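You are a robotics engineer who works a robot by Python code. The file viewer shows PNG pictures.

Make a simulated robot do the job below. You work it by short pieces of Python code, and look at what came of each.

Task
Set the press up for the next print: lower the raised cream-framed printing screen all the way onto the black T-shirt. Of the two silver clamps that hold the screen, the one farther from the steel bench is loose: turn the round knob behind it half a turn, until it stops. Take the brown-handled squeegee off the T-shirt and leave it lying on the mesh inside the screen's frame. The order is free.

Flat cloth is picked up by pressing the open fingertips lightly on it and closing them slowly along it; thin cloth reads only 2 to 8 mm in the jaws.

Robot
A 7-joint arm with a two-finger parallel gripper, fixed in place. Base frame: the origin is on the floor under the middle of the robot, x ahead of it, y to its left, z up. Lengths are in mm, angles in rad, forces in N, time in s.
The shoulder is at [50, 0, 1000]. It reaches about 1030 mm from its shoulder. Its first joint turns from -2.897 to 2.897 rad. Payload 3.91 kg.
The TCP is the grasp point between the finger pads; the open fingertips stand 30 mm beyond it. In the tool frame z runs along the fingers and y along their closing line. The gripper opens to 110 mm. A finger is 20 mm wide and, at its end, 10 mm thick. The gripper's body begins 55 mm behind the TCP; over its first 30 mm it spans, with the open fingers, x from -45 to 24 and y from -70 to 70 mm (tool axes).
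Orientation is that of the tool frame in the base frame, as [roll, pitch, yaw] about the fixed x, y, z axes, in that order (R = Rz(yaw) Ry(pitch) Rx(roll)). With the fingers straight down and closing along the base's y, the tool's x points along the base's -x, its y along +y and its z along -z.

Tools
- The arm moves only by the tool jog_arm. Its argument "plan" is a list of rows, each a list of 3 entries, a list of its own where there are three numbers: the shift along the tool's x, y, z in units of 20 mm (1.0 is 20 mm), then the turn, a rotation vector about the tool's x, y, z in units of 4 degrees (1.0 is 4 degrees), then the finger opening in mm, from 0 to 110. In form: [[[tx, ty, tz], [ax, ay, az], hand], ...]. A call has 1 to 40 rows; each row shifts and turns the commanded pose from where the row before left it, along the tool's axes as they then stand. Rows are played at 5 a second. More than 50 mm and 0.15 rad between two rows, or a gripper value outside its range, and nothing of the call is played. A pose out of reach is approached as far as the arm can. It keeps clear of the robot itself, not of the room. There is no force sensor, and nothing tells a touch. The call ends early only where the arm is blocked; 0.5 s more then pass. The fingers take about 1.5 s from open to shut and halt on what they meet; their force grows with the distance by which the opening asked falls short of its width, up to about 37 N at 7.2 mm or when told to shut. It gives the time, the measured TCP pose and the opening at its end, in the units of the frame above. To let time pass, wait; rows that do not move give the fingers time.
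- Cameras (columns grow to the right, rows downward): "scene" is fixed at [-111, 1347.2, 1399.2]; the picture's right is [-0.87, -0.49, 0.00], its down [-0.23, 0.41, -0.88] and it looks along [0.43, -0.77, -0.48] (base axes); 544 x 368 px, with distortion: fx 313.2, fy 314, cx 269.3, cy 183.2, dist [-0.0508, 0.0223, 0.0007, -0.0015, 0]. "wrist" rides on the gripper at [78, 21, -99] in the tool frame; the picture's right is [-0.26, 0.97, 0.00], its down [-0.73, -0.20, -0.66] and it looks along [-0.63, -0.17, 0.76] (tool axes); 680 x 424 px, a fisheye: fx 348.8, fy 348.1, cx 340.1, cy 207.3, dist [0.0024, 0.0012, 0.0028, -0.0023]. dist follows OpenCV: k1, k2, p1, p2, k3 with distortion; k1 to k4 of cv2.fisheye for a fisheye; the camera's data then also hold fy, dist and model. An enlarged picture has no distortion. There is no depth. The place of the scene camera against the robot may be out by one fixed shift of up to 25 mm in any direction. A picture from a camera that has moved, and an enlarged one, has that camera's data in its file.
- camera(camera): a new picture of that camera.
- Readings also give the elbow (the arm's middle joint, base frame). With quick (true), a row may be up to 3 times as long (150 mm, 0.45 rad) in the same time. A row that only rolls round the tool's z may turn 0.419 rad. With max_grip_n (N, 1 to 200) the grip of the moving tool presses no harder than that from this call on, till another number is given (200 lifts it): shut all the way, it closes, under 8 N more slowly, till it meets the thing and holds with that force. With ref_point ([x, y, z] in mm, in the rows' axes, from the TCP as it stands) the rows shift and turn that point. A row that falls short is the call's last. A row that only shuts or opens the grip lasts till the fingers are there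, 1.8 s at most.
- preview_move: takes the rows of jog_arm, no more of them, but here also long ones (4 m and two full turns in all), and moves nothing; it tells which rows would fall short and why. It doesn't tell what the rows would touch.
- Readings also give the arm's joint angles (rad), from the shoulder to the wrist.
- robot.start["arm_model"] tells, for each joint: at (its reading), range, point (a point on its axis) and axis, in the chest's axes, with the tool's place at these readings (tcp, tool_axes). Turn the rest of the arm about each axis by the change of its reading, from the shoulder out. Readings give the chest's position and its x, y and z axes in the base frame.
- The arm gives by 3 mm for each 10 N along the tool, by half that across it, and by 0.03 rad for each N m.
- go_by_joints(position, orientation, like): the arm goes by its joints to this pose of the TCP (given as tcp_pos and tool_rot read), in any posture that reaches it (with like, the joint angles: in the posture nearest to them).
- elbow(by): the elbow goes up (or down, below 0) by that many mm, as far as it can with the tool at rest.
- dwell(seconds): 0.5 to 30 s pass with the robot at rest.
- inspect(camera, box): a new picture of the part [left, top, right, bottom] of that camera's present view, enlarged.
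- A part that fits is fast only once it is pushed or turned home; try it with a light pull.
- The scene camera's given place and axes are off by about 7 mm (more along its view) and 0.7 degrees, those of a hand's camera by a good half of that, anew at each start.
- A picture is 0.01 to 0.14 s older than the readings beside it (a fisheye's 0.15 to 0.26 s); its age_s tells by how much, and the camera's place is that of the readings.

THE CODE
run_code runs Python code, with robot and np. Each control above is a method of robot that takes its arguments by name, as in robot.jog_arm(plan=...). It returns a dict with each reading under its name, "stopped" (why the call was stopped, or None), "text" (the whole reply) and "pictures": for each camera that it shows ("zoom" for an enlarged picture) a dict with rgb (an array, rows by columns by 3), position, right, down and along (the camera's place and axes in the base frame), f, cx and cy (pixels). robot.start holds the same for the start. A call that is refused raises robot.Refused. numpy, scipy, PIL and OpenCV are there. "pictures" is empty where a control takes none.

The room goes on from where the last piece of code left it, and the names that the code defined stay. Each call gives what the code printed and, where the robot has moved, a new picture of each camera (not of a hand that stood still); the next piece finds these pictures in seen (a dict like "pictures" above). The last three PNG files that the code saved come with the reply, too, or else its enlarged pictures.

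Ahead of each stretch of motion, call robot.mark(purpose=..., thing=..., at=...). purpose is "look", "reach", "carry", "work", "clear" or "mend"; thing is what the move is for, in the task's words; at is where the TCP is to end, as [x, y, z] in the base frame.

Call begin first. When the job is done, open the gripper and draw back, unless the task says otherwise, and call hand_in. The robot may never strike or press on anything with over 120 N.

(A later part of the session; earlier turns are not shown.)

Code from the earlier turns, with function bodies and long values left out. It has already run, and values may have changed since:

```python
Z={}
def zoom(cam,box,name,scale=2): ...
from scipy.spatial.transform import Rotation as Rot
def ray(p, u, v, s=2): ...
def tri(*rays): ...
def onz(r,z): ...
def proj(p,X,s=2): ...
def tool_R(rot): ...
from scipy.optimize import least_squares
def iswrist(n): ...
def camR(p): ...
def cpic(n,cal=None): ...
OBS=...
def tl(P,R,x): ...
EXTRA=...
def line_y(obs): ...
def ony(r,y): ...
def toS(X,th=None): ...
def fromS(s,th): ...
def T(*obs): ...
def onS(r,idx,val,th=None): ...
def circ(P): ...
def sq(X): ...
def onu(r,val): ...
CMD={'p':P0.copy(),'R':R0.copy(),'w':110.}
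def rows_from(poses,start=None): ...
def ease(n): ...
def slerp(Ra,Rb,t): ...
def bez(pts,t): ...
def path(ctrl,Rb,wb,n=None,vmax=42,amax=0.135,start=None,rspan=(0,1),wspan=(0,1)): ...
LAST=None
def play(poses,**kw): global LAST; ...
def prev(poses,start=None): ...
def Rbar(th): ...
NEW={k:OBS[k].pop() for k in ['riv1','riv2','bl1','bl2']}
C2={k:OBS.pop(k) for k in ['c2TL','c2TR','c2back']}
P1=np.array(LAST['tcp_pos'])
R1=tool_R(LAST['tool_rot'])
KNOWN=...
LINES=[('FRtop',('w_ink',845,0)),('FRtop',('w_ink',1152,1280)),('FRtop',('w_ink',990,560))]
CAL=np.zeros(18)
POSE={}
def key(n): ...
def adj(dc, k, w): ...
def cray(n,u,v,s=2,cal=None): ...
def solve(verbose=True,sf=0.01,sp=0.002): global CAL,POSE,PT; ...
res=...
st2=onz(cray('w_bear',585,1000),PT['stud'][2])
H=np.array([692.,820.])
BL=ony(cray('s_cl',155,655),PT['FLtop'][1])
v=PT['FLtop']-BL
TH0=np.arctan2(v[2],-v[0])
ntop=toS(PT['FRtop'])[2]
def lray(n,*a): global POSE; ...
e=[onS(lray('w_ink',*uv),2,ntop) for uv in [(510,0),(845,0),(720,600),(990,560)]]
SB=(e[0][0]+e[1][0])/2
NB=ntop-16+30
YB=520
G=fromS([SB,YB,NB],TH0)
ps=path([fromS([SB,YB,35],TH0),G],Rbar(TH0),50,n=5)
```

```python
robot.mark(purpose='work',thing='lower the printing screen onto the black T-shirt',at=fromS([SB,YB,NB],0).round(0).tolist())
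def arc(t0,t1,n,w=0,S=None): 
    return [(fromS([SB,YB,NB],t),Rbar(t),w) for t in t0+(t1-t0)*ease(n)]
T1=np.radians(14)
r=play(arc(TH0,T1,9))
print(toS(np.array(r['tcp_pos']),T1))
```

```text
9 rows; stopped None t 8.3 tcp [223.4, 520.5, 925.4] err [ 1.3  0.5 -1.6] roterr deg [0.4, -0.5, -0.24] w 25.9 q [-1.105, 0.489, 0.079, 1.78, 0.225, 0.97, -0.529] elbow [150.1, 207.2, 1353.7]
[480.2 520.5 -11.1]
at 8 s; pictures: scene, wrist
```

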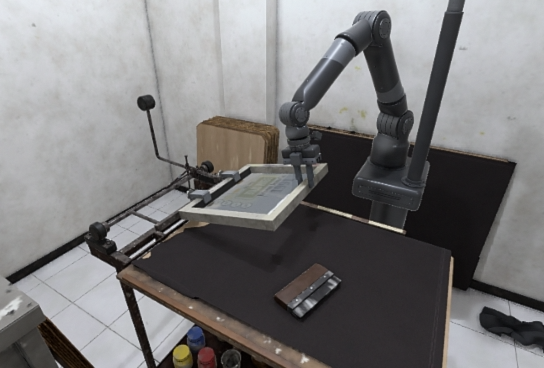

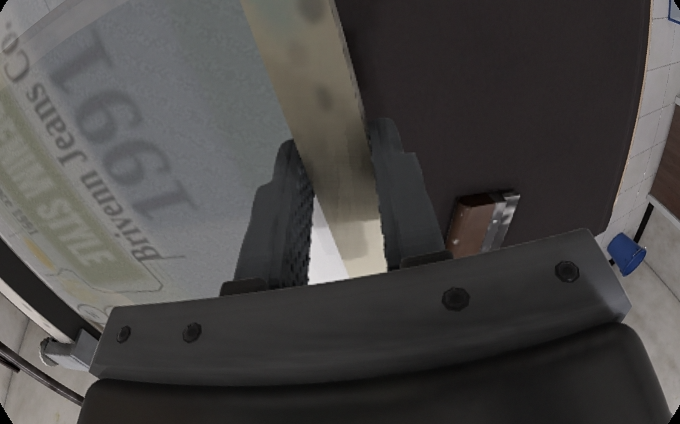

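```python
P2=np.array(LAST['tcp_pos']);R2=tool_R(LAST['tool_rot'])
zoom('scene',[240,140,345,240],'s_fr2')
zoom('wrist',[435,175,535,265],'w_sq2')
zoom('scene',[165,150,265,230],'s_cl2')
```

```text
s_fr2 {'position': array([-111. , 1347.2, 1399.2]), 'right': array([-0.9, -0.5,  0. ]), 'down': array([-0.2,  0.4, -0.9]), 'along': array([ 0.4, -0.8, -0.5]), 'f': 1160.1, 'cx': 185.2, 'cy': 160.2, 'age_s': 0.055} (371, 544, 3)
w_sq2 {'position': array([ 226.1,  440.6, 1026.1]), 'right': array([-0.9,  0.3,  0.2]), 'down': array([0.3, 0.7, 0.6]), 'along': array([-0. ,  0.6, -0.8]), 'f': 1931.5, 'cx': -539.5, 'cy': 259.6, 'age_s': 0.225} (680, 680, 3)
s_cl2 {'position': array([-111. , 1347.2, 1399.2]), 'right': array([-0.9, -0.5,  0. ]), 'down': array([-0.2,  0.4, -0.9]), 'along': array([ 0.4, -0.8, -0.5]), 'f': 1448.6, 'cx': 524.1, 'cy': 154.1, 'age_s': 0.055} (371, 544, 3)
at 9 s; pictures: s_fr2.png, w_sq2.png, s_cl2.png
```

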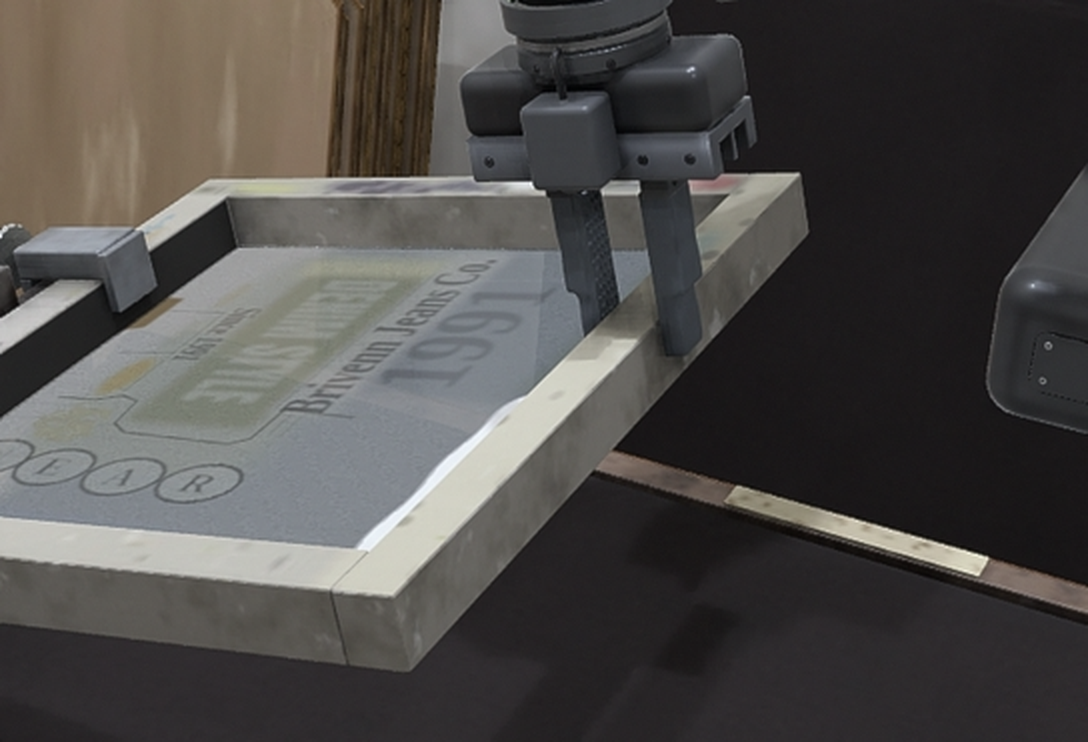

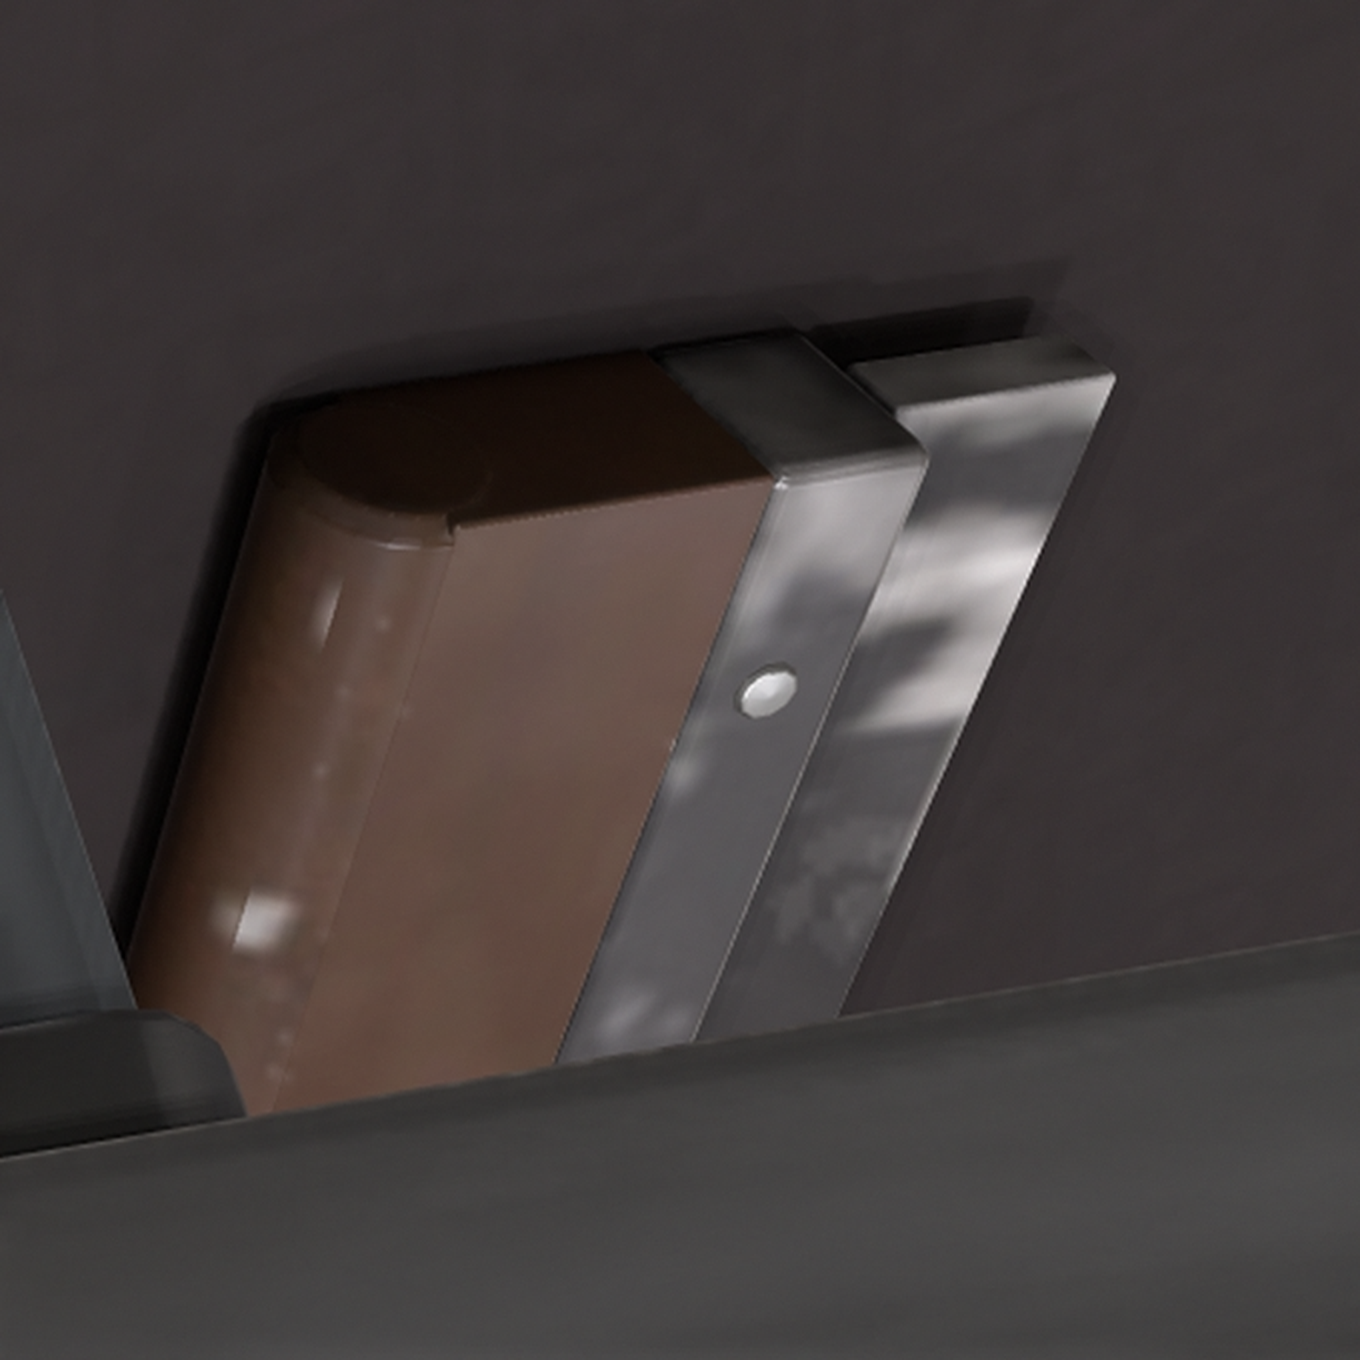

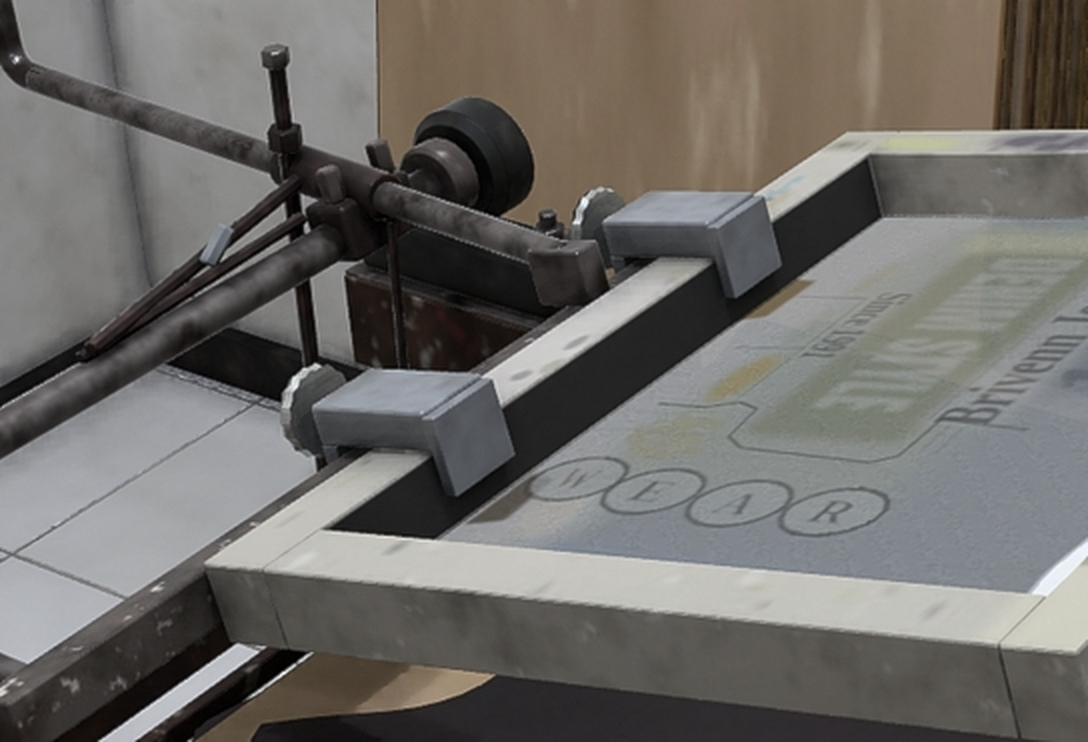

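```python
OBS['riv1'].append(('w_sq2',767,690));OBS['bl1'].append(('w_sq2',1116,375));OBS['hb1'].append(('w_sq2',774,477))
KNOWN+=[(('s_fr2',686,354),tl(P2,R2,[-10,21,30]),1.0),(('s_fr2',667,354),tl(P2,R2,[-10,13,30]),1.0)]
solve(True,sp=0.005)
yL=PT['FLtop'][1];yR=PT['FRtop'][1]
A0=[ony(cray('s_fr',226,558),yL),ony(cray('s_cl',155,655),yL),ony(cray('s_fr',290,673),yL),ony(cray('s_cl',208,740),yL),ony(cray('s_fr',901,122),yR)]
A1=[ony(cray('s_fr2',396,597),yL),ony(cray('s_cl2',205,566),yL),ony(cray('s_fr2',411,671),yL),ony(cray('s_cl2',230,643),yL),ony(cray('s_fr2',801,173),yR)]
print(np.array(A0),np.array(A1))
def fithinge(A0,A1):
    a=np.array(A0)[:,[0,2]];b=np.array(A1)[:,[0,2]]
    def f(x):
        c,s=np.cos(x[2]),np.sin(x[2]);return ((a-x[:2])@np.array([[c,s],[-s,c]])+x[:2]-b).ravel()
    s=least_squares(f,[692,820,0.35]);return s.x[:2],np.degrees(s.x[2]),s.fun
print(fithinge(A0,A1))
v=A1[0]-A1[1];print(np.degrees(np.arctan2(v[2],-v[0])))
```

```text
cost 34.6 scene [0.06, 0.07, -0.16] [ 2.5 14.   9.4] wrist [-0.24, -0.03, 0.24] [-0.  -0.9  7.5] f% [-0.01, 0.5]
  pose [0.2, 0.01, 0.22] [-0.2  0.  -0.1]
  pose [0.1, 0.02, 0.03] [-0.   0.   0.1]
  pose [-0.24, -0.33, -1.07] [ 0.4  0.1 -0.2]
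FRtop [ 271.   358.8 1078.1] [0.0, 0.0]
FRbot [ 254.   358.3 1052.9] [0.1, 0.1]
FLtop [ 271.1  761.8 1078. ] [0.3, 0.3]
FLbot [ 253.9  762.2 1052.9] [0.0, 0.0]
BRin [536.4 386.5 899.4] [0.1, 0.1]
clampR [541.1 468.1 914.7] [0.1, 0.1]
clampL [540.6 500.8 915. ] [0.3, 0.3]
tape1 [210.7 401.9 762.3] [0.1, 0.1]
tape2 [210.6 419.5 761.9] [0.1, 0.1]
riv1 [ 56.9 748.5 782.3] [0.1, 0.3, 0.1, 0.0]
riv2 [ 72.1 801.5 782.9] [0.1, 0.1, 0.2]
riv3 [ 87.4 854.3 782.7] [0.1, 0.1]
bl1 [ 15.9 731.9 774.1] [0.0, 0.2, 0.1, 0.2]
bl2 [ 61.4 890.6 775.9] [0.3, 0.5, 0.5]
hb1 [ 56.9 720.7 781. ] [0.2, 0.3, 0.1]
hb2 [102.2 877.7 783.1] [0.4, 0.4]
spot [313.9 980.3 751.6] [0.2, 0.2]
spot2 [235.3 971.2 751.3] [0.9, 0.9]
stud [651.3 951.8 806.8] [0.4, 0.4]
plate [644.  967.1 791.2] [0.5, 0.5]
barb [555.1 855.5 859.5] [0.7, 0.7]
bart [562.5 853.5 876.4] [0.6, 0.6]
c2TL [539.2 677.5 916.1] [0.2, 0.2]
c2TR [539.9 644.8 915.9] [0.0, 0.0]
c2back [590.8 677.1 883.5] [0.2, 0.2]
[0.4, 0.3, 0.6, 0.3, 0.9, 1.0, 1.3, 1.0, 0.5, 2.9, 3.2, 2.2, 3.6, 4.1, 2.8, 2.2]
[[ 270.9  761.8 1077.8]
 [ 562.2  761.8  881.3]
 [ 254.2  761.8 1052.7]
 [ 545.7  761.8  856.9]
 [ 271.2  358.8 1077.9]] [[206.7 761.8 915.6]
 [549.3 761.8 832.4]
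 [200.4 761.8 886.2]
 [543.  761.8 802.5]
 [207.8 358.8 916.8]]
(array([694. , 819.5]), np.float64(20.20421894286242), array([ 1. ,  0.2, -0.3, -0.4,  0.3,  0.2, -1.2,  0.8,  0.2, -0.8]))
13.662132045155271
at 9 s; pictures: none, as the robot has not moved
```

```python
T2=np.radians(-0.6)
n=10;t=np.arange(1,n+1)/n;e=1-(1-t)**2*(1+1.2*t)
ps=[(fromS([SB-1.5*min(1,3*x),YB,NB],T1+(T2-T1)*x),Rbar(T1+(T2-T1)*x),0) for x in e]
print([round(p[0][2],1) for p in ps])
r=play(ps)
```

```text
[np.float64(915.7), np.float64(901.9), np.float64(886.4), np.float64(870.2), np.float64(854.0), np.float64(838.8), np.float64(825.3), np.float64(814.7), np.float64(807.6), np.float64(805.1)]
10 rows; stopped None t 10.7 tcp [212.6, 521.6, 813.9] err [0.8 1.6 8.8] roterr deg [0.29, 0.63, -0.01] w 25.9 q [-1.288, 0.623, -0.024, 1.89, 0.026, 0.625, -0.323] elbow [129.0, 265.6, 1316.8]
at 11 s; pictures: scene, wrist
```

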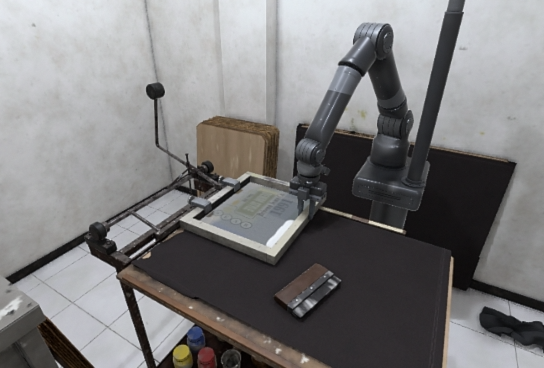

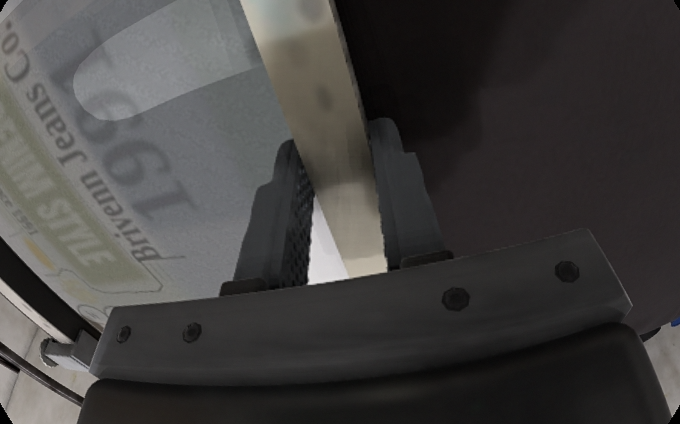

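```python
P3=np.array(LAST['tcp_pos']);R3=tool_R(LAST['tool_rot'])
zoom('scene',[240,170,345,275],'s_fr3')
zoom('scene',[165,155,265,250],'s_cl3')
```

```text
s_fr3 {'position': array([-111. , 1347.2, 1399.2]), 'right': array([-0.9, -0.5,  0. ]), 'down': array([-0.2,  0.4, -0.9]), 'along': array([ 0.4, -0.8, -0.5]), 'f': 1102.6, 'cx': 189.3, 'cy': 46.5, 'age_s': 0.037} (371, 544, 3)
s_cl3 {'position': array([-111. , 1347.2, 1399.2]), 'right': array([-0.9, -0.5,  0. ]), 'down': array([-0.2,  0.4, -0.9]), 'along': array([ 0.4, -0.8, -0.5]), 'f': 1219.5, 'cx': 484.4, 'cy': 110.1, 'age_s': 0.037} (371, 544, 3)
at 11 s; pictures: s_fr3.png, s_cl3.png
```

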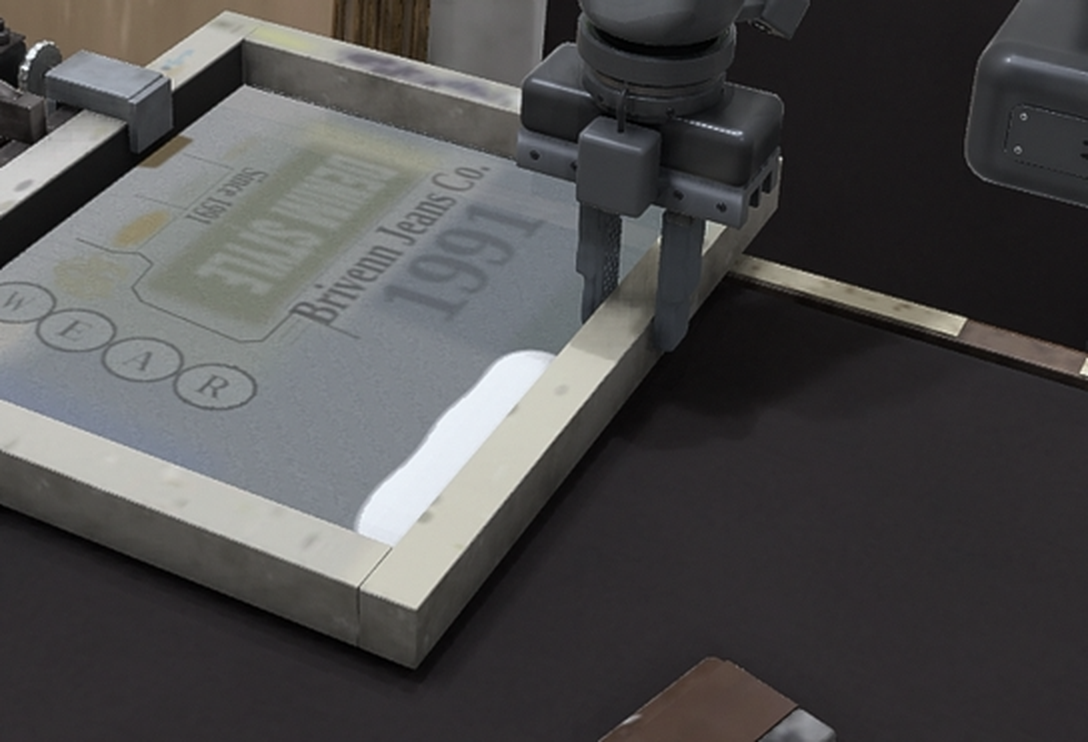

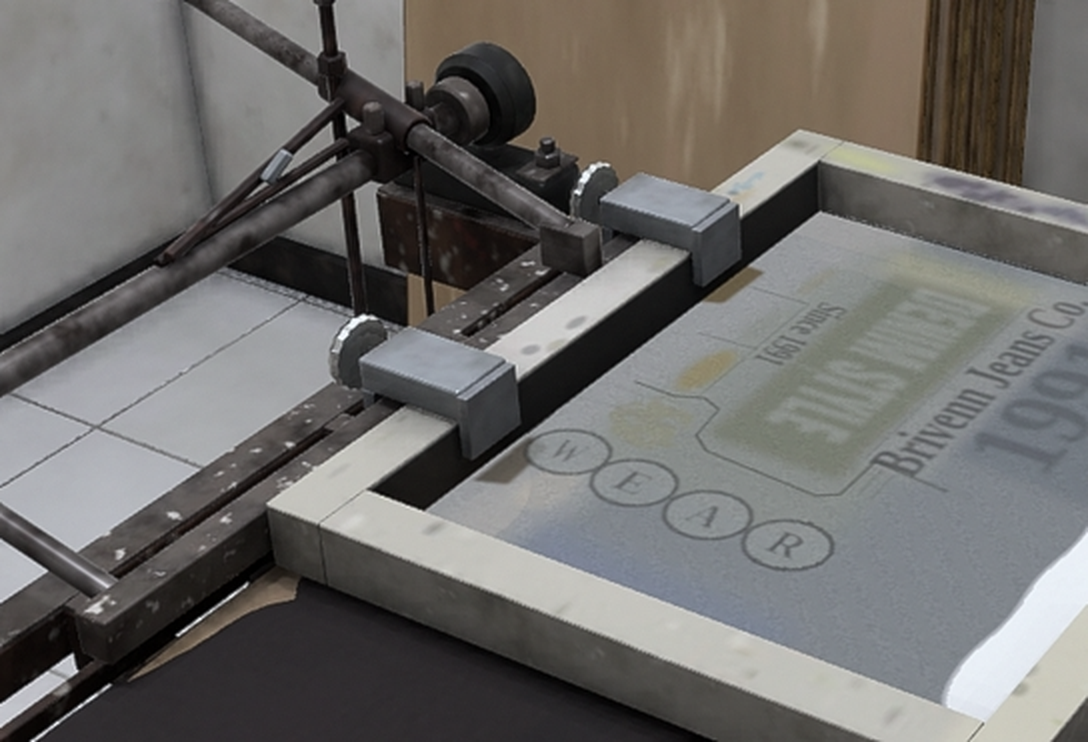

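```python
A2=[ony(cray('s_fr3',416,611),yL),ony(cray('s_cl3',267,502),yL),ony(cray('s_fr3',416,669),yL),ony(cray('s_cl3',275,565),yL),ony(cray('s_cl3',799,129),yR)]
print(np.array(A2));v=A2[0]-A2[1];print(np.degrees(np.arctan2(v[2],-v[0])))
print(fithinge(A0[:4],A2[:4]))
u=(PT['bl2']-PT['bl1']+PT['hb2']-PT['hb1']);u[2]=0;u/=np.linalg.norm(u);w=np.array([u[1],-u[0],0])
SQC=(PT['bl1']+PT['bl2'])/2+w*43.3;print(SQC,u*1000)
zoom('scene',[262,225,322,285],'s_gap')
```

```text
[[199.8 761.8 797.4]
 [550.7 761.8 799.9]
 [199.4 761.8 767.7]
 [552.1 761.8 767.4]
 [550.9 358.8 800.3]]
-0.4077915715730886
(array([691.8, 821.8]), np.float64(34.12057602376076), array([-0.1,  0.2,  0.4, -1.5,  0.6, -0.3, -0.9,  1.6]))
[ 80.3 799.3 775. ] [276.  961.2   0. ]
s_gap {'position': array([-111. , 1347.2, 1399.2]), 'right': array([-0.9, -0.5,  0. ]), 'down': array([-0.2,  0.4, -0.9]), 'along': array([ 0.4, -0.8, -0.5]), 'f': 1922.6, 'cx': 131.3, 'cy': -256.0, 'age_s': 0.037} (371, 544, 3)
at 11 s; pictures: s_gap.png
```

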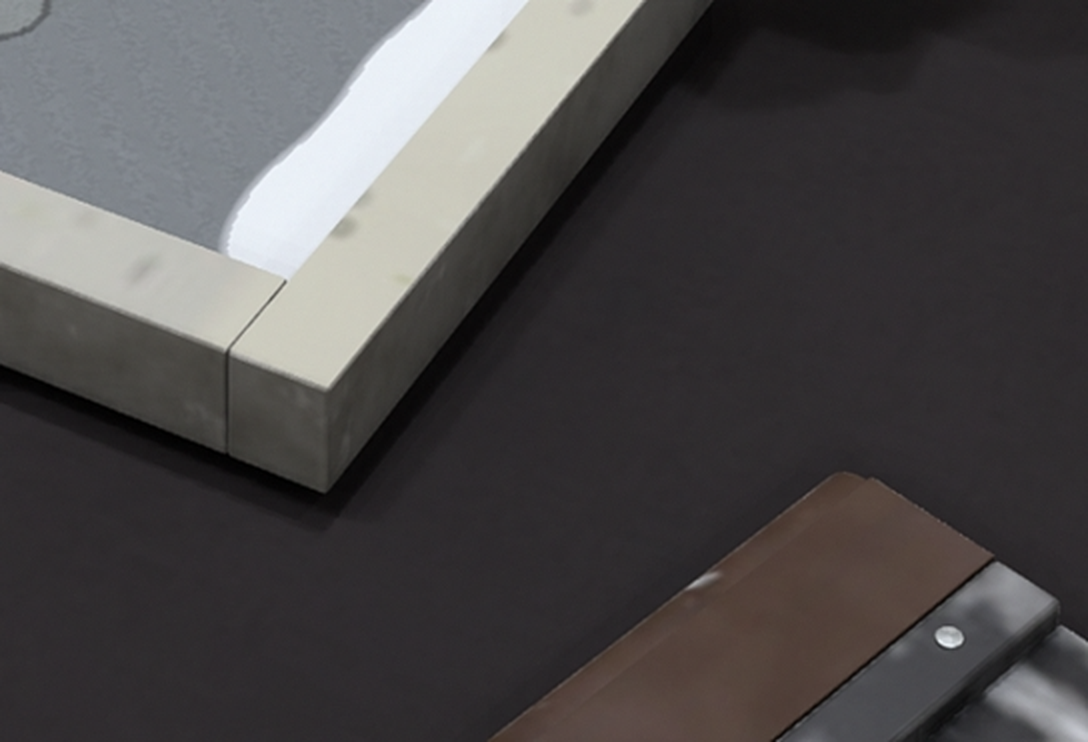

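```python
def Rdown(xdir):
    x=np.array([xdir[0],xdir[1],0.]);x/=np.linalg.norm(x);z=np.array([0,0,-1.]);return np.stack([x,np.cross(z,x),z],1)
Rsq=Rdown(-u)
p0=CMD['p']+np.array([0.5,0.5,7]);Rr=Rbar(0)
rel=[(p0,Rr,0),(p0,Rr,50)]
preS=np.array([SQC[0],SQC[1],845.])
up=path([p0+[0,0,90],np.array([110,740,900.]),preS],Rsq,110,start=(p0,Rr,50),rspan=(0.2,0.95),wspan=(0.15,0.7))
for p in up: print(p[0],round(p[2]))
gs=np.array([SQC[0],SQC[1],793.5])
prev(rel+up+[(gs,Rsq,110),(gs+[0,0,80],Rsq,110),(np.array([370,560,870.]),Rr,110),(np.array([370,560,802.]),Rr,110)])
```

```text
[211.7 521.9 824.1] 50
[208.9 527.8 838.2] 50
[203.1 540.2 852.5] 54
[193.8 560.1 865.2] 63
[181.1 587.2 875.1] 73
[165.8 620.  881.3] 83
[148.9 655.8 883.5] 93
[132.  691.7 881.9] 104
[116.2 724.9 877. ] 110
[102.8 753.  869.6] 110
[ 92.3 774.7 861. ] 110
[ 84.9 789.9 852.4] 110
[ 80.3 799.3 845. ] 110
every row is in reach
at 11 s; pictures: scene, wrist
```

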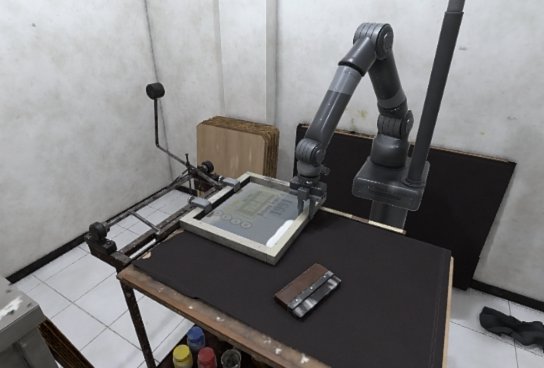

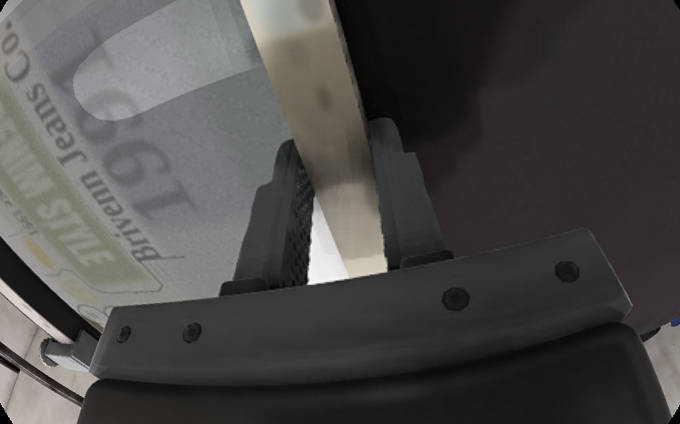

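```python
robot.mark(purpose='clear',thing='printing screen',at=(p0+[0,0,30]).round(0).tolist())
r=play(rel)
zoom('scene',[262,225,322,285],'s_gap2')
print(np.abs(Z['s_gap2']['rgb'].astype(int)-Z['s_gap']['rgb']).mean())
```

```text
2 rows; stopped None t 11.8 tcp [211.6, 521.0, 811.2] err [-0.7  0.5 -0.9] roterr deg [0.29, -0.09, -0.01] w 49.8 q [-1.288, 0.623, -0.024, 1.892, 0.024, 0.621, -0.323] elbow [129.0, 265.6, 1316.8]
s_gap2 {'position': array([-111. , 1347.2, 1399.2]), 'right': array([-0.9, -0.5,  0. ]), 'down': array([-0.2,  0.4, -0.9]), 'along': array([ 0.4, -0.8, -0.5]), 'f': 1922.6, 'cx': 131.3, 'cy': -256.0, 'age_s': 0.067} (371, 544, 3)
0.8458211114634533
at 12 s; pictures: scene, wrist, s_gap2.png
```

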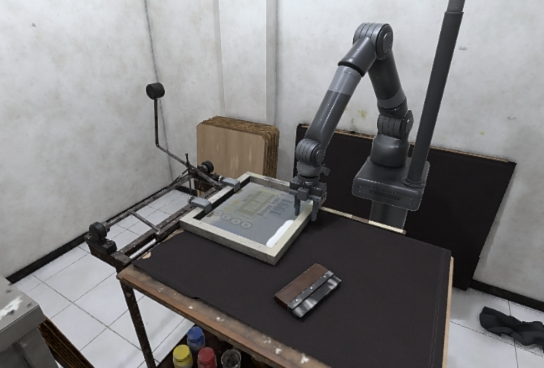

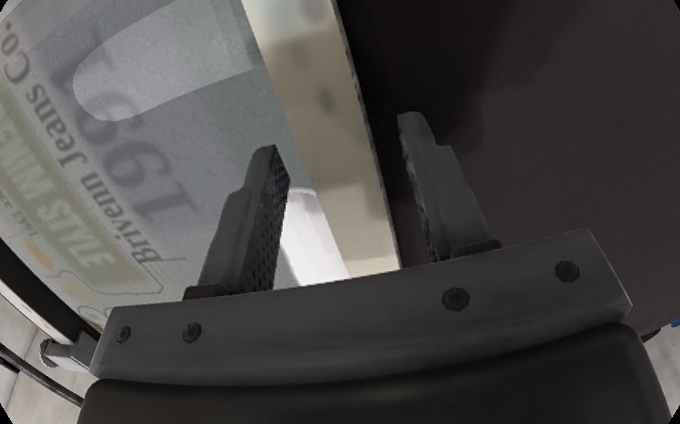

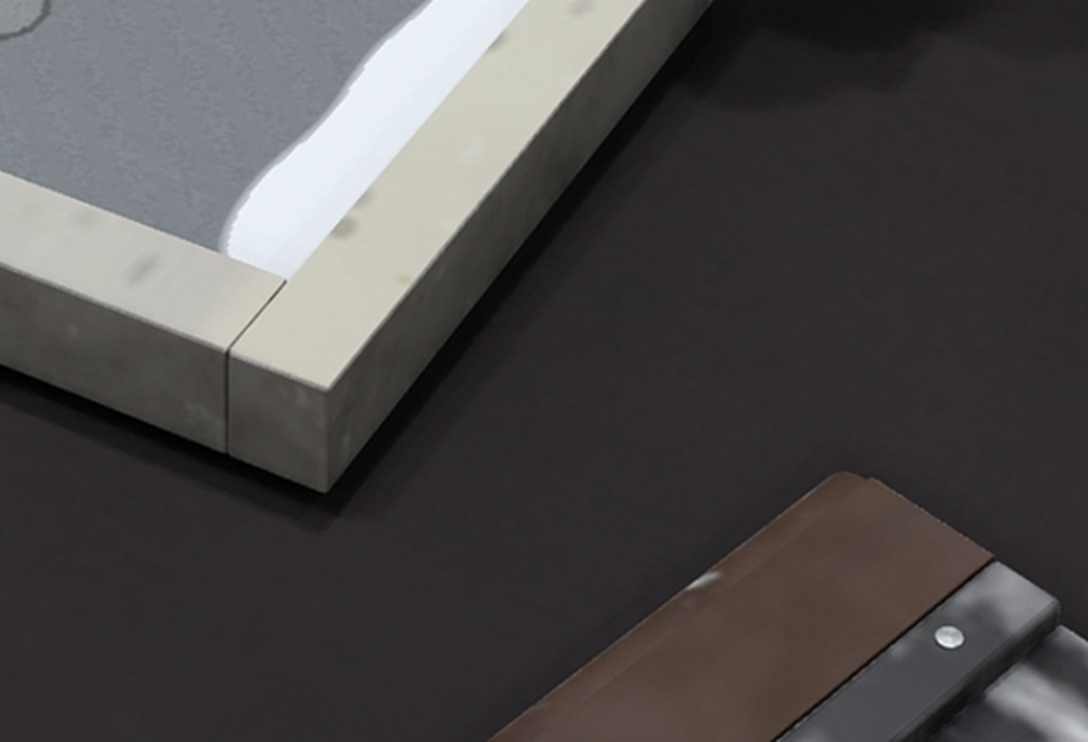

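```python
robot.mark(purpose='reach',thing='brown-handled squeegee',at=gs.round(0).tolist())
r=play(up)
P4=np.array(LAST['tcp_pos']);R4=tool_R(LAST['tool_rot'])
zoom('wrist',[160,0,540,330],'w_sq4')
zoom('scene',[265,215,365,325],'s_sq4')
```

```text
13 rows; stopped None t 14.9 tcp [80.0, 798.5, 846.1] err [-0.3 -0.8  1.1] roterr deg [0.25, 0.02, 0.14] w 109.9 q [-1.56, 1.18, -0.084, 0.672, 0.08, 1.29, 0.211] elbow [55.9, 401.3, 1123.2]
w_sq4 {'position': array([ 38.5, 729.2, 942.1]), 'right': array([-0.9,  0.5,  0. ]), 'down': array([0.4, 0.6, 0.7]), 'along': array([ 0.3,  0.6, -0.8]), 'f': 483.6, 'cx': 317.3, 'cy': 427.5, 'age_s': 0.226} (680, 680, 3)
s_sq4 {'position': array([-111. , 1347.2, 1399.2]), 'right': array([-0.9, -0.5,  0. ]), 'down': array([-0.2,  0.4, -0.9]), 'along': array([ 0.4, -0.8, -0.5]), 'f': 1041.8, 'cx': 117.4, 'cy': -105.7, 'age_s': 0.09} (371, 544, 3)
at 15 s; pictures: scene, wrist, w_sq4.png, s_sq4.png
```

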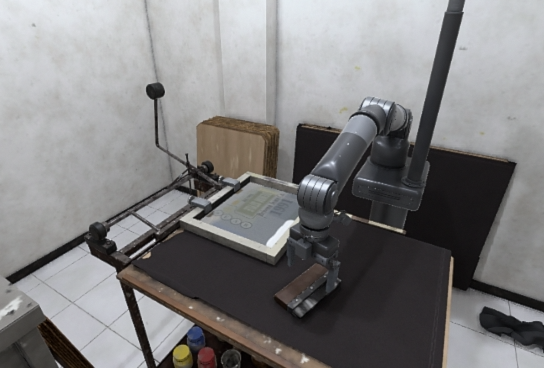

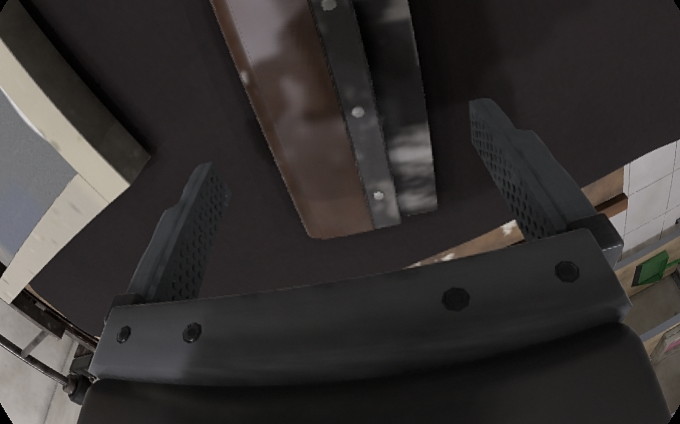

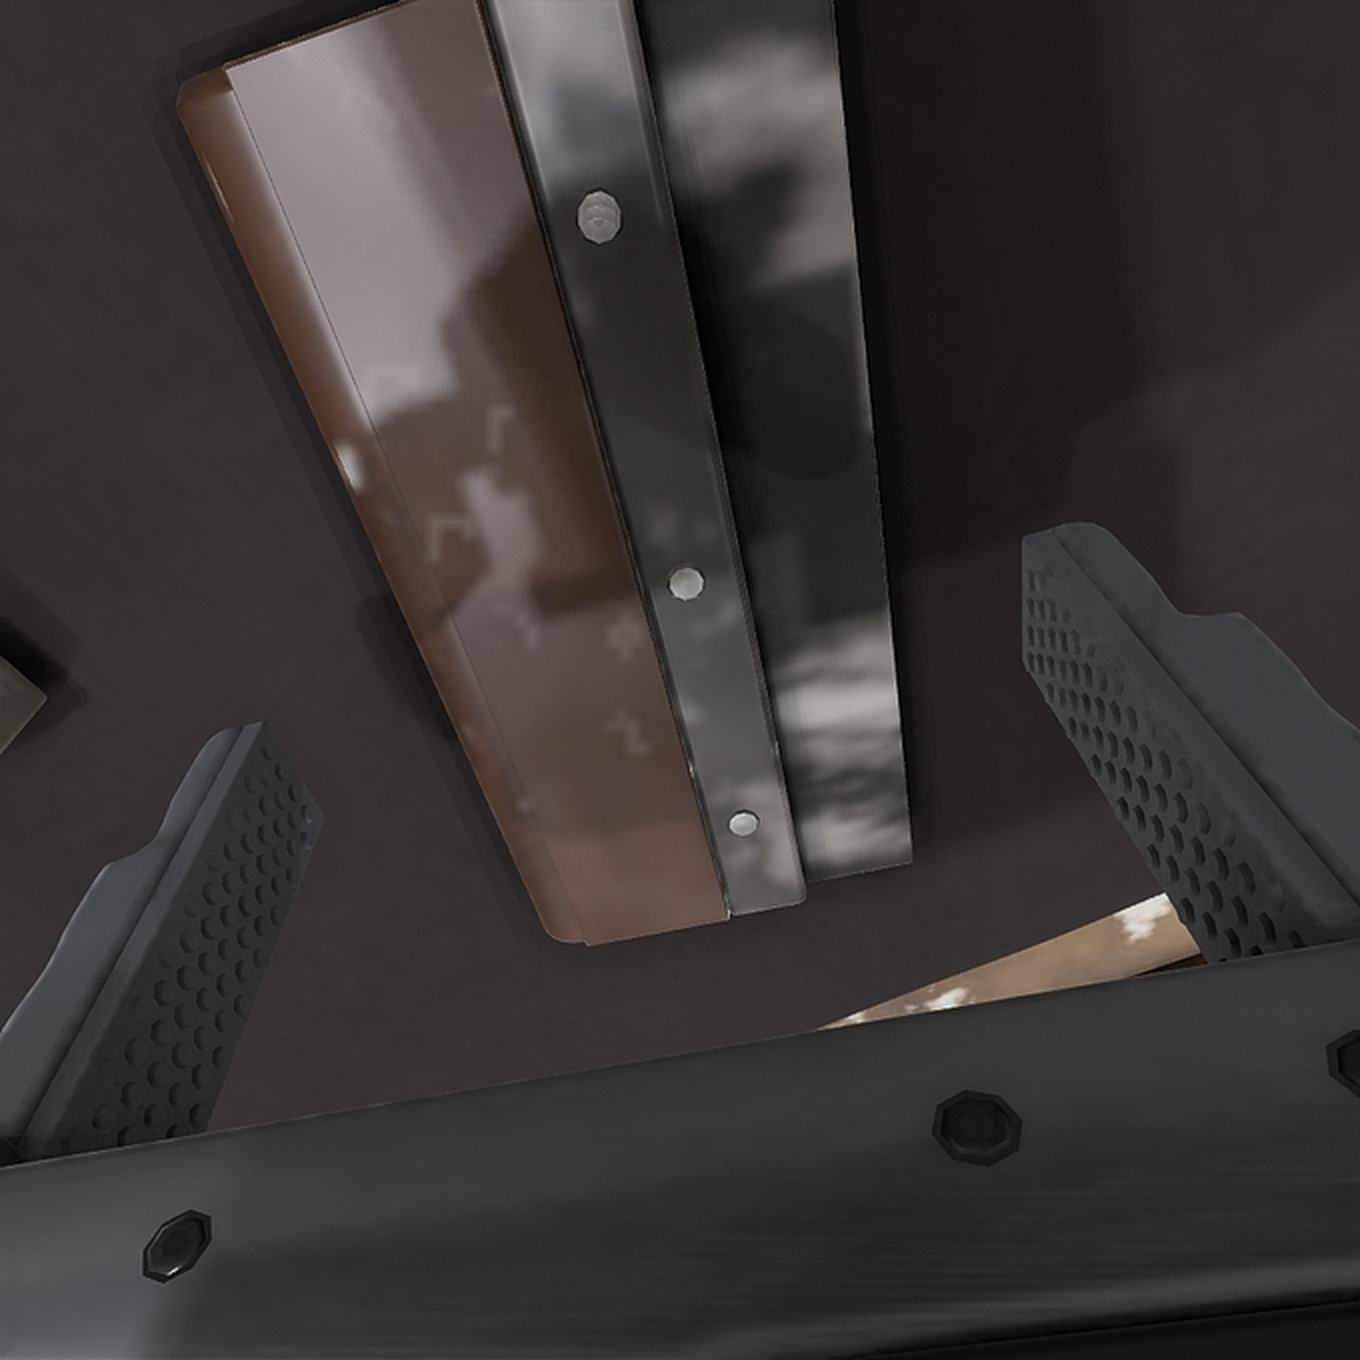

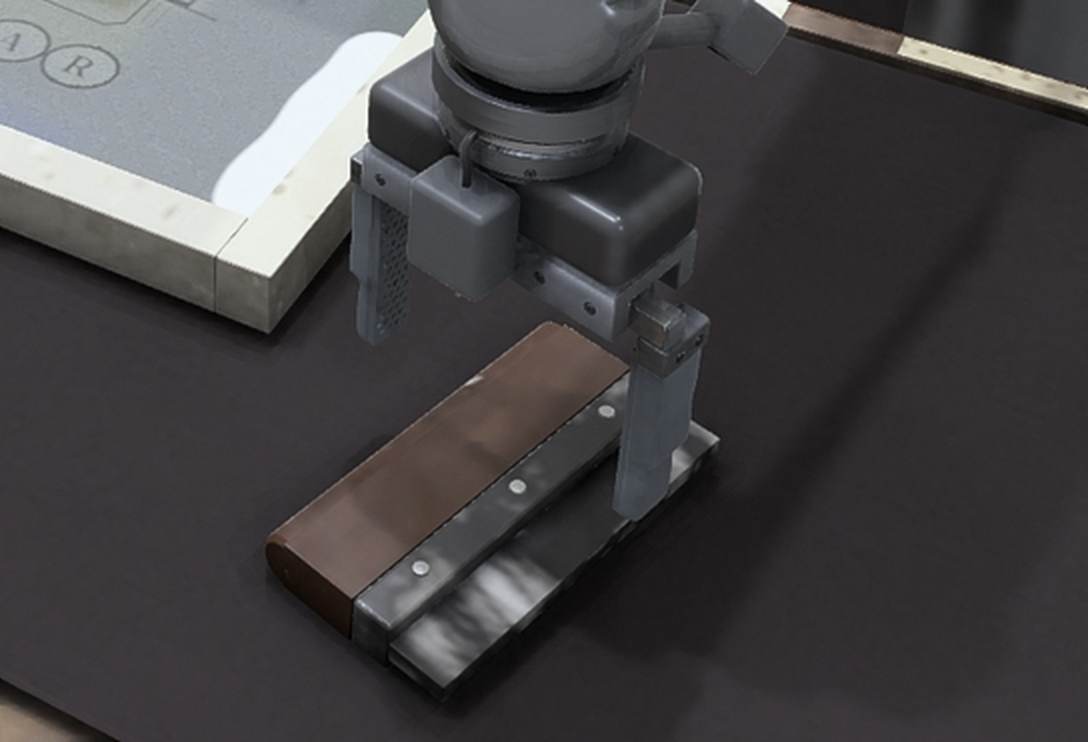

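```python
for k,o in {'riv1':('w_sq4',599,216),'riv2':('w_sq4',686,582),'riv3':('w_sq4',743,823),'bl2':('w_sq4',912,862),'hb2':('w_sq4',729,917)}.items():
    OBS[k].append(o); print(k,onz(lray(*o),PT[k][2])-PT[k])
OBS['FLb3']=[('s_fr3',416,669),('w_sq4',47,697)]
KNOWN+=[(('s_sq4',376,346),tl(P4,R4,[-10,-55,30]),1.0),(('s_sq4',408,323),tl(P4,R4,[10,-55,30]),1.0),(('s_sq4',635,521),tl(P4,R4,[-10,63,30]),1.0),(('s_sq4',667,496),tl(P4,R4,[10,63,30]),1.0)]
solve(True,sp=0.005)
for k in ['riv1','riv2','riv3','bl1','bl2','hb2']: print(k,R4.T@(PT[k]-P4))
for o,z in [(('w_sq4',178,100),771),(('w_sq4',545,925),771),(('w_sq4',836,20),775),(('w_sq4',912,862),775)]:
    print(R4.T@(onz(lray(*o),z)-P4))
```

```text
riv1 [-1.8 -0.   0. ]
riv2 [-1.8 -1.4  0. ]
riv3 [-1.5 -1.6  0. ]
bl2 [-0.8 -3.   0. ]
hb2 [-1.4 -2.5  0. ]
cost 43.2 scene [0.03, 0.12, -0.2] [ 2.1 13.4 15. ] wrist [-0.21, 0.02, 0.18] [-0.4 -0.6  6.1] f% [0.42, 0.23]
  pose [0.08, -0.32, 0.07] [ 0.6 -0.3  0.5]
  pose [0.17, 0.03, 0.14] [-0.2  0.  -0. ]
  pose [0.06, 0.01, 0.05] [-0.   0.   0.1]
  pose [-0.39, -0.27, -1.16] [ 0.3  0.1 -0.2]
FRtop [ 270.9  358.3 1078. ] [0.1, 0.1]
FRbot [ 253.8  357.9 1052.9] [0.2, 0.2]
FLtop [ 271.   761.2 1077.9] [0.3, 0.3]
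FLbot [ 253.8  761.6 1052.9] [0.0, 0.0]
BRin [535.9 386.  899.3] [0.1, 0.1]
clampR [540.7 467.5 914.6] [0.0, 0.0]
clampL [540.2 500.3 914.8] [0.3, 0.3]
tape1 [210.3 401.3 762.5] [0.0, 0.0]
tape2 [210.2 418.9 762.1] [0.0, 0.0]
riv1 [ 56.9 747.8 782.6] [0.3, 0.2, 0.3, 0.0, 0.3]
riv2 [ 72.2 800.4 783.1] [0.2, 0.2, 0.2, 0.3]
riv3 [ 87.6 853.1 783. ] [0.2, 0.0, 0.1]
bl1 [ 16.2 730.9 774.5] [0.0, 0.2, 0.1, 0.2]
bl2 [ 61.9 888.9 775.9] [0.3, 0.4, 0.6, 0.4]
hb1 [ 57.  719.7 781.4] [0.2, 0.3, 0.1]
hb2 [102.5 876.3 783.3] [0.4, 0.4, 0.1]
spot [313.9 978.6 751.5] [0.2, 0.2]
spot2 [235.4 969.5 751.3] [0.9, 0.9]
stud [651.  950.3 806.1] [0.3, 0.3]
plate [643.7 965.6 790.6] [0.5, 0.5]
barb [554.8 854.3 859.1] [0.8, 0.8]
bart [562.2 852.2 876. ] [0.6, 0.6]
c2TL [538.9 676.7 915.8] [0.2, 0.2]
c2TR [539.7 644.  915.6] [0.1, 0.1]
c2back [590.4 676.3 883.2] [0.1, 0.1]
FLb3 [198.8 761.8 769. ] [0.0, 0.0]
[0.4, 0.1, 0.5, 0.3, 0.9, 1.0, 0.5, 0.5, 0.5, 2.6, 2.9, 2.0, 3.8, 4.4, 3.3, 2.6, 0.9, 1.4, 1.5, 2.2]
riv1 [55.4  8.3 63.3]
riv2 [ 0.6  7.9 63. ]
riv3 [-54.4   7.6  63.3]
bl1 [82.8 42.8 71.4]
bl2 [-81.7  42.   70.6]
hb2 [-80.7  -0.4  63.2]
[ 81.7 -42.2  74.7]
[-82.5 -44.6  75.4]
[67.1 44.5 70.9]
[-81.2  43.2  71.5]
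at 15 s; pictures: none, as the robot has not moved
```

```python
gs=np.array([SQC[0],SQC[1],793.0])
ps=path([gs],Rsq,104,n=4)
ps.append((gs,Rsq,0))
r=play(ps)
zoom('scene',[265,215,365,325],'s_sq5')
```

```text
5 rows; stopped None t 17.4 tcp [80.4, 798.7, 794.8] err [ 0.1 -0.6  1.8] roterr deg [-0.03, -0.09, 0.14] w 87.3 q [-1.559, 1.243, -0.079, 0.675, 0.079, 1.225, 0.213] elbow [58.0, 408.5, 1101.6]
s_sq5 {'position': array([-111. , 1347.2, 1399.2]), 'right': array([-0.9, -0.5,  0. ]), 'down': array([-0.2,  0.4, -0.9]), 'along': array([ 0.4, -0.8, -0.5]), 'f': 1041.8, 'cx': 117.4, 'cy': -105.7, 'age_s': 0.048} (371, 544, 3)
at 17 s; pictures: scene, wrist, s_sq5.png
```

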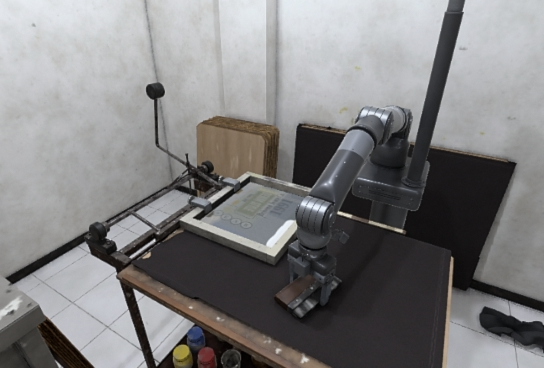

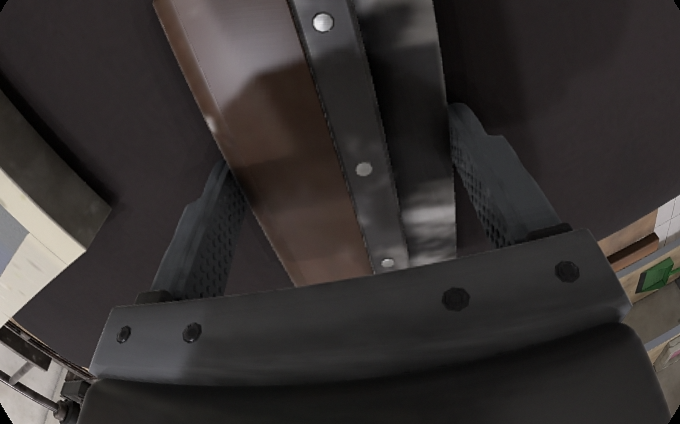

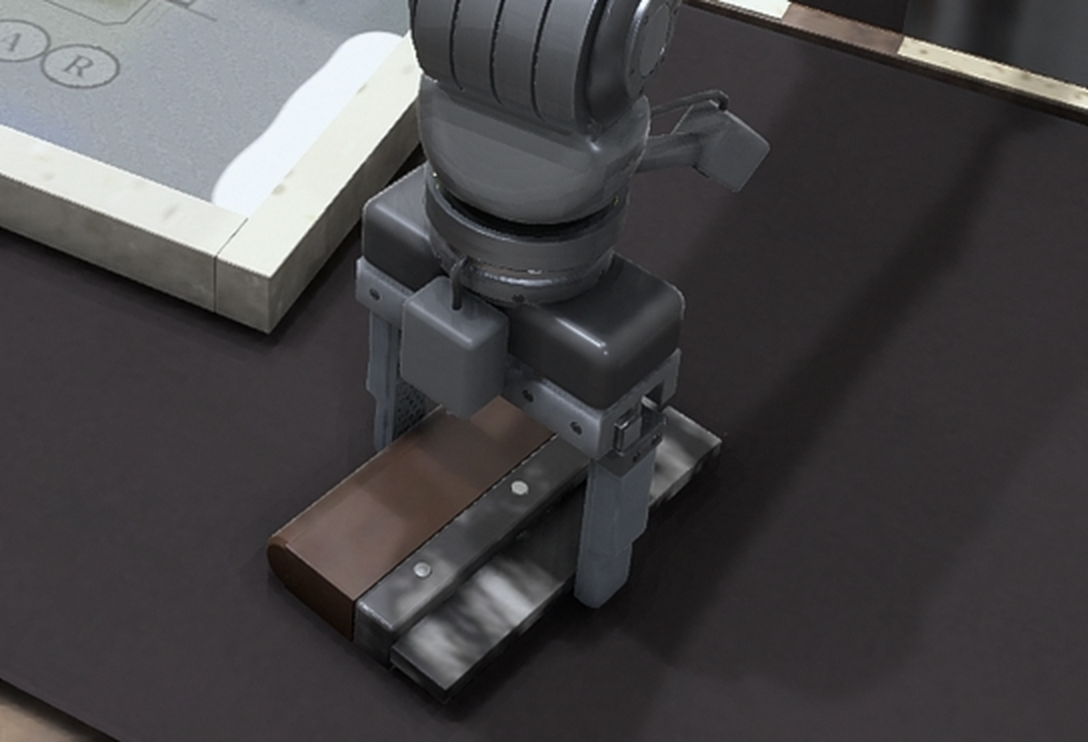

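```python
Rk=Rdown([-1,0])
PL=np.array([385.,575.,803.])
robot.mark(purpose='carry',thing='brown-handled squeegee onto the mesh inside the frame',at=PL.tolist())
ps=path([gs+[0,0,110],gs+[40,-30,120],PL+[-30,20,130],PL+[0,0,80],PL+[0,0,18]],Rk,0,rspan=(0.12,0.85),vmax=38)
# clearance of the squeegee's underside over the frame's bars
mn=1e9
for p,R,_ in ps:
    for a in np.linspace(-83,83,9):
        for b in np.linspace(-55,55,7):
            X=p+R@np.array([a,b,34])
            onbar=(190<X[0]<560 and 350<X[1]<770) and not (235<X[0]<505 and 395<X[1]<725)
            if onbar: mn=min(mn,X[2]-799)
print(len(ps),mn)
if mn>20:
    r=play(ps)
    P6=np.array(LAST['tcp_pos']);R6=tool_R(LAST['tool_rot'])
    zoom('scene',[195,160,305,250],'s_pl')
```

```text
22 54.25037948217732
22 rows; stopped None t 22.2 tcp [384.7, 576.0, 819.5] err [-0.3  1.  -1.5] roterr deg [-0.15, 0.06, -0.03] w 87.3 q [-1.272, 0.859, -0.358, 1.449, 0.346, 0.901, 0.81] elbow [164.3, 324.0, 1246.6]
s_pl {'position': array([-111. , 1347.2, 1399.2]), 'right': array([-0.9, -0.5,  0. ]), 'down': array([-0.2,  0.4, -0.9]), 'along': array([ 0.4, -0.8, -0.5]), 'f': 1290.2, 'cx': 351.7, 'cy': 95.7, 'age_s': 0.031} (371, 544, 3)
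at 22 s; pictures: scene, wrist, s_pl.png
```

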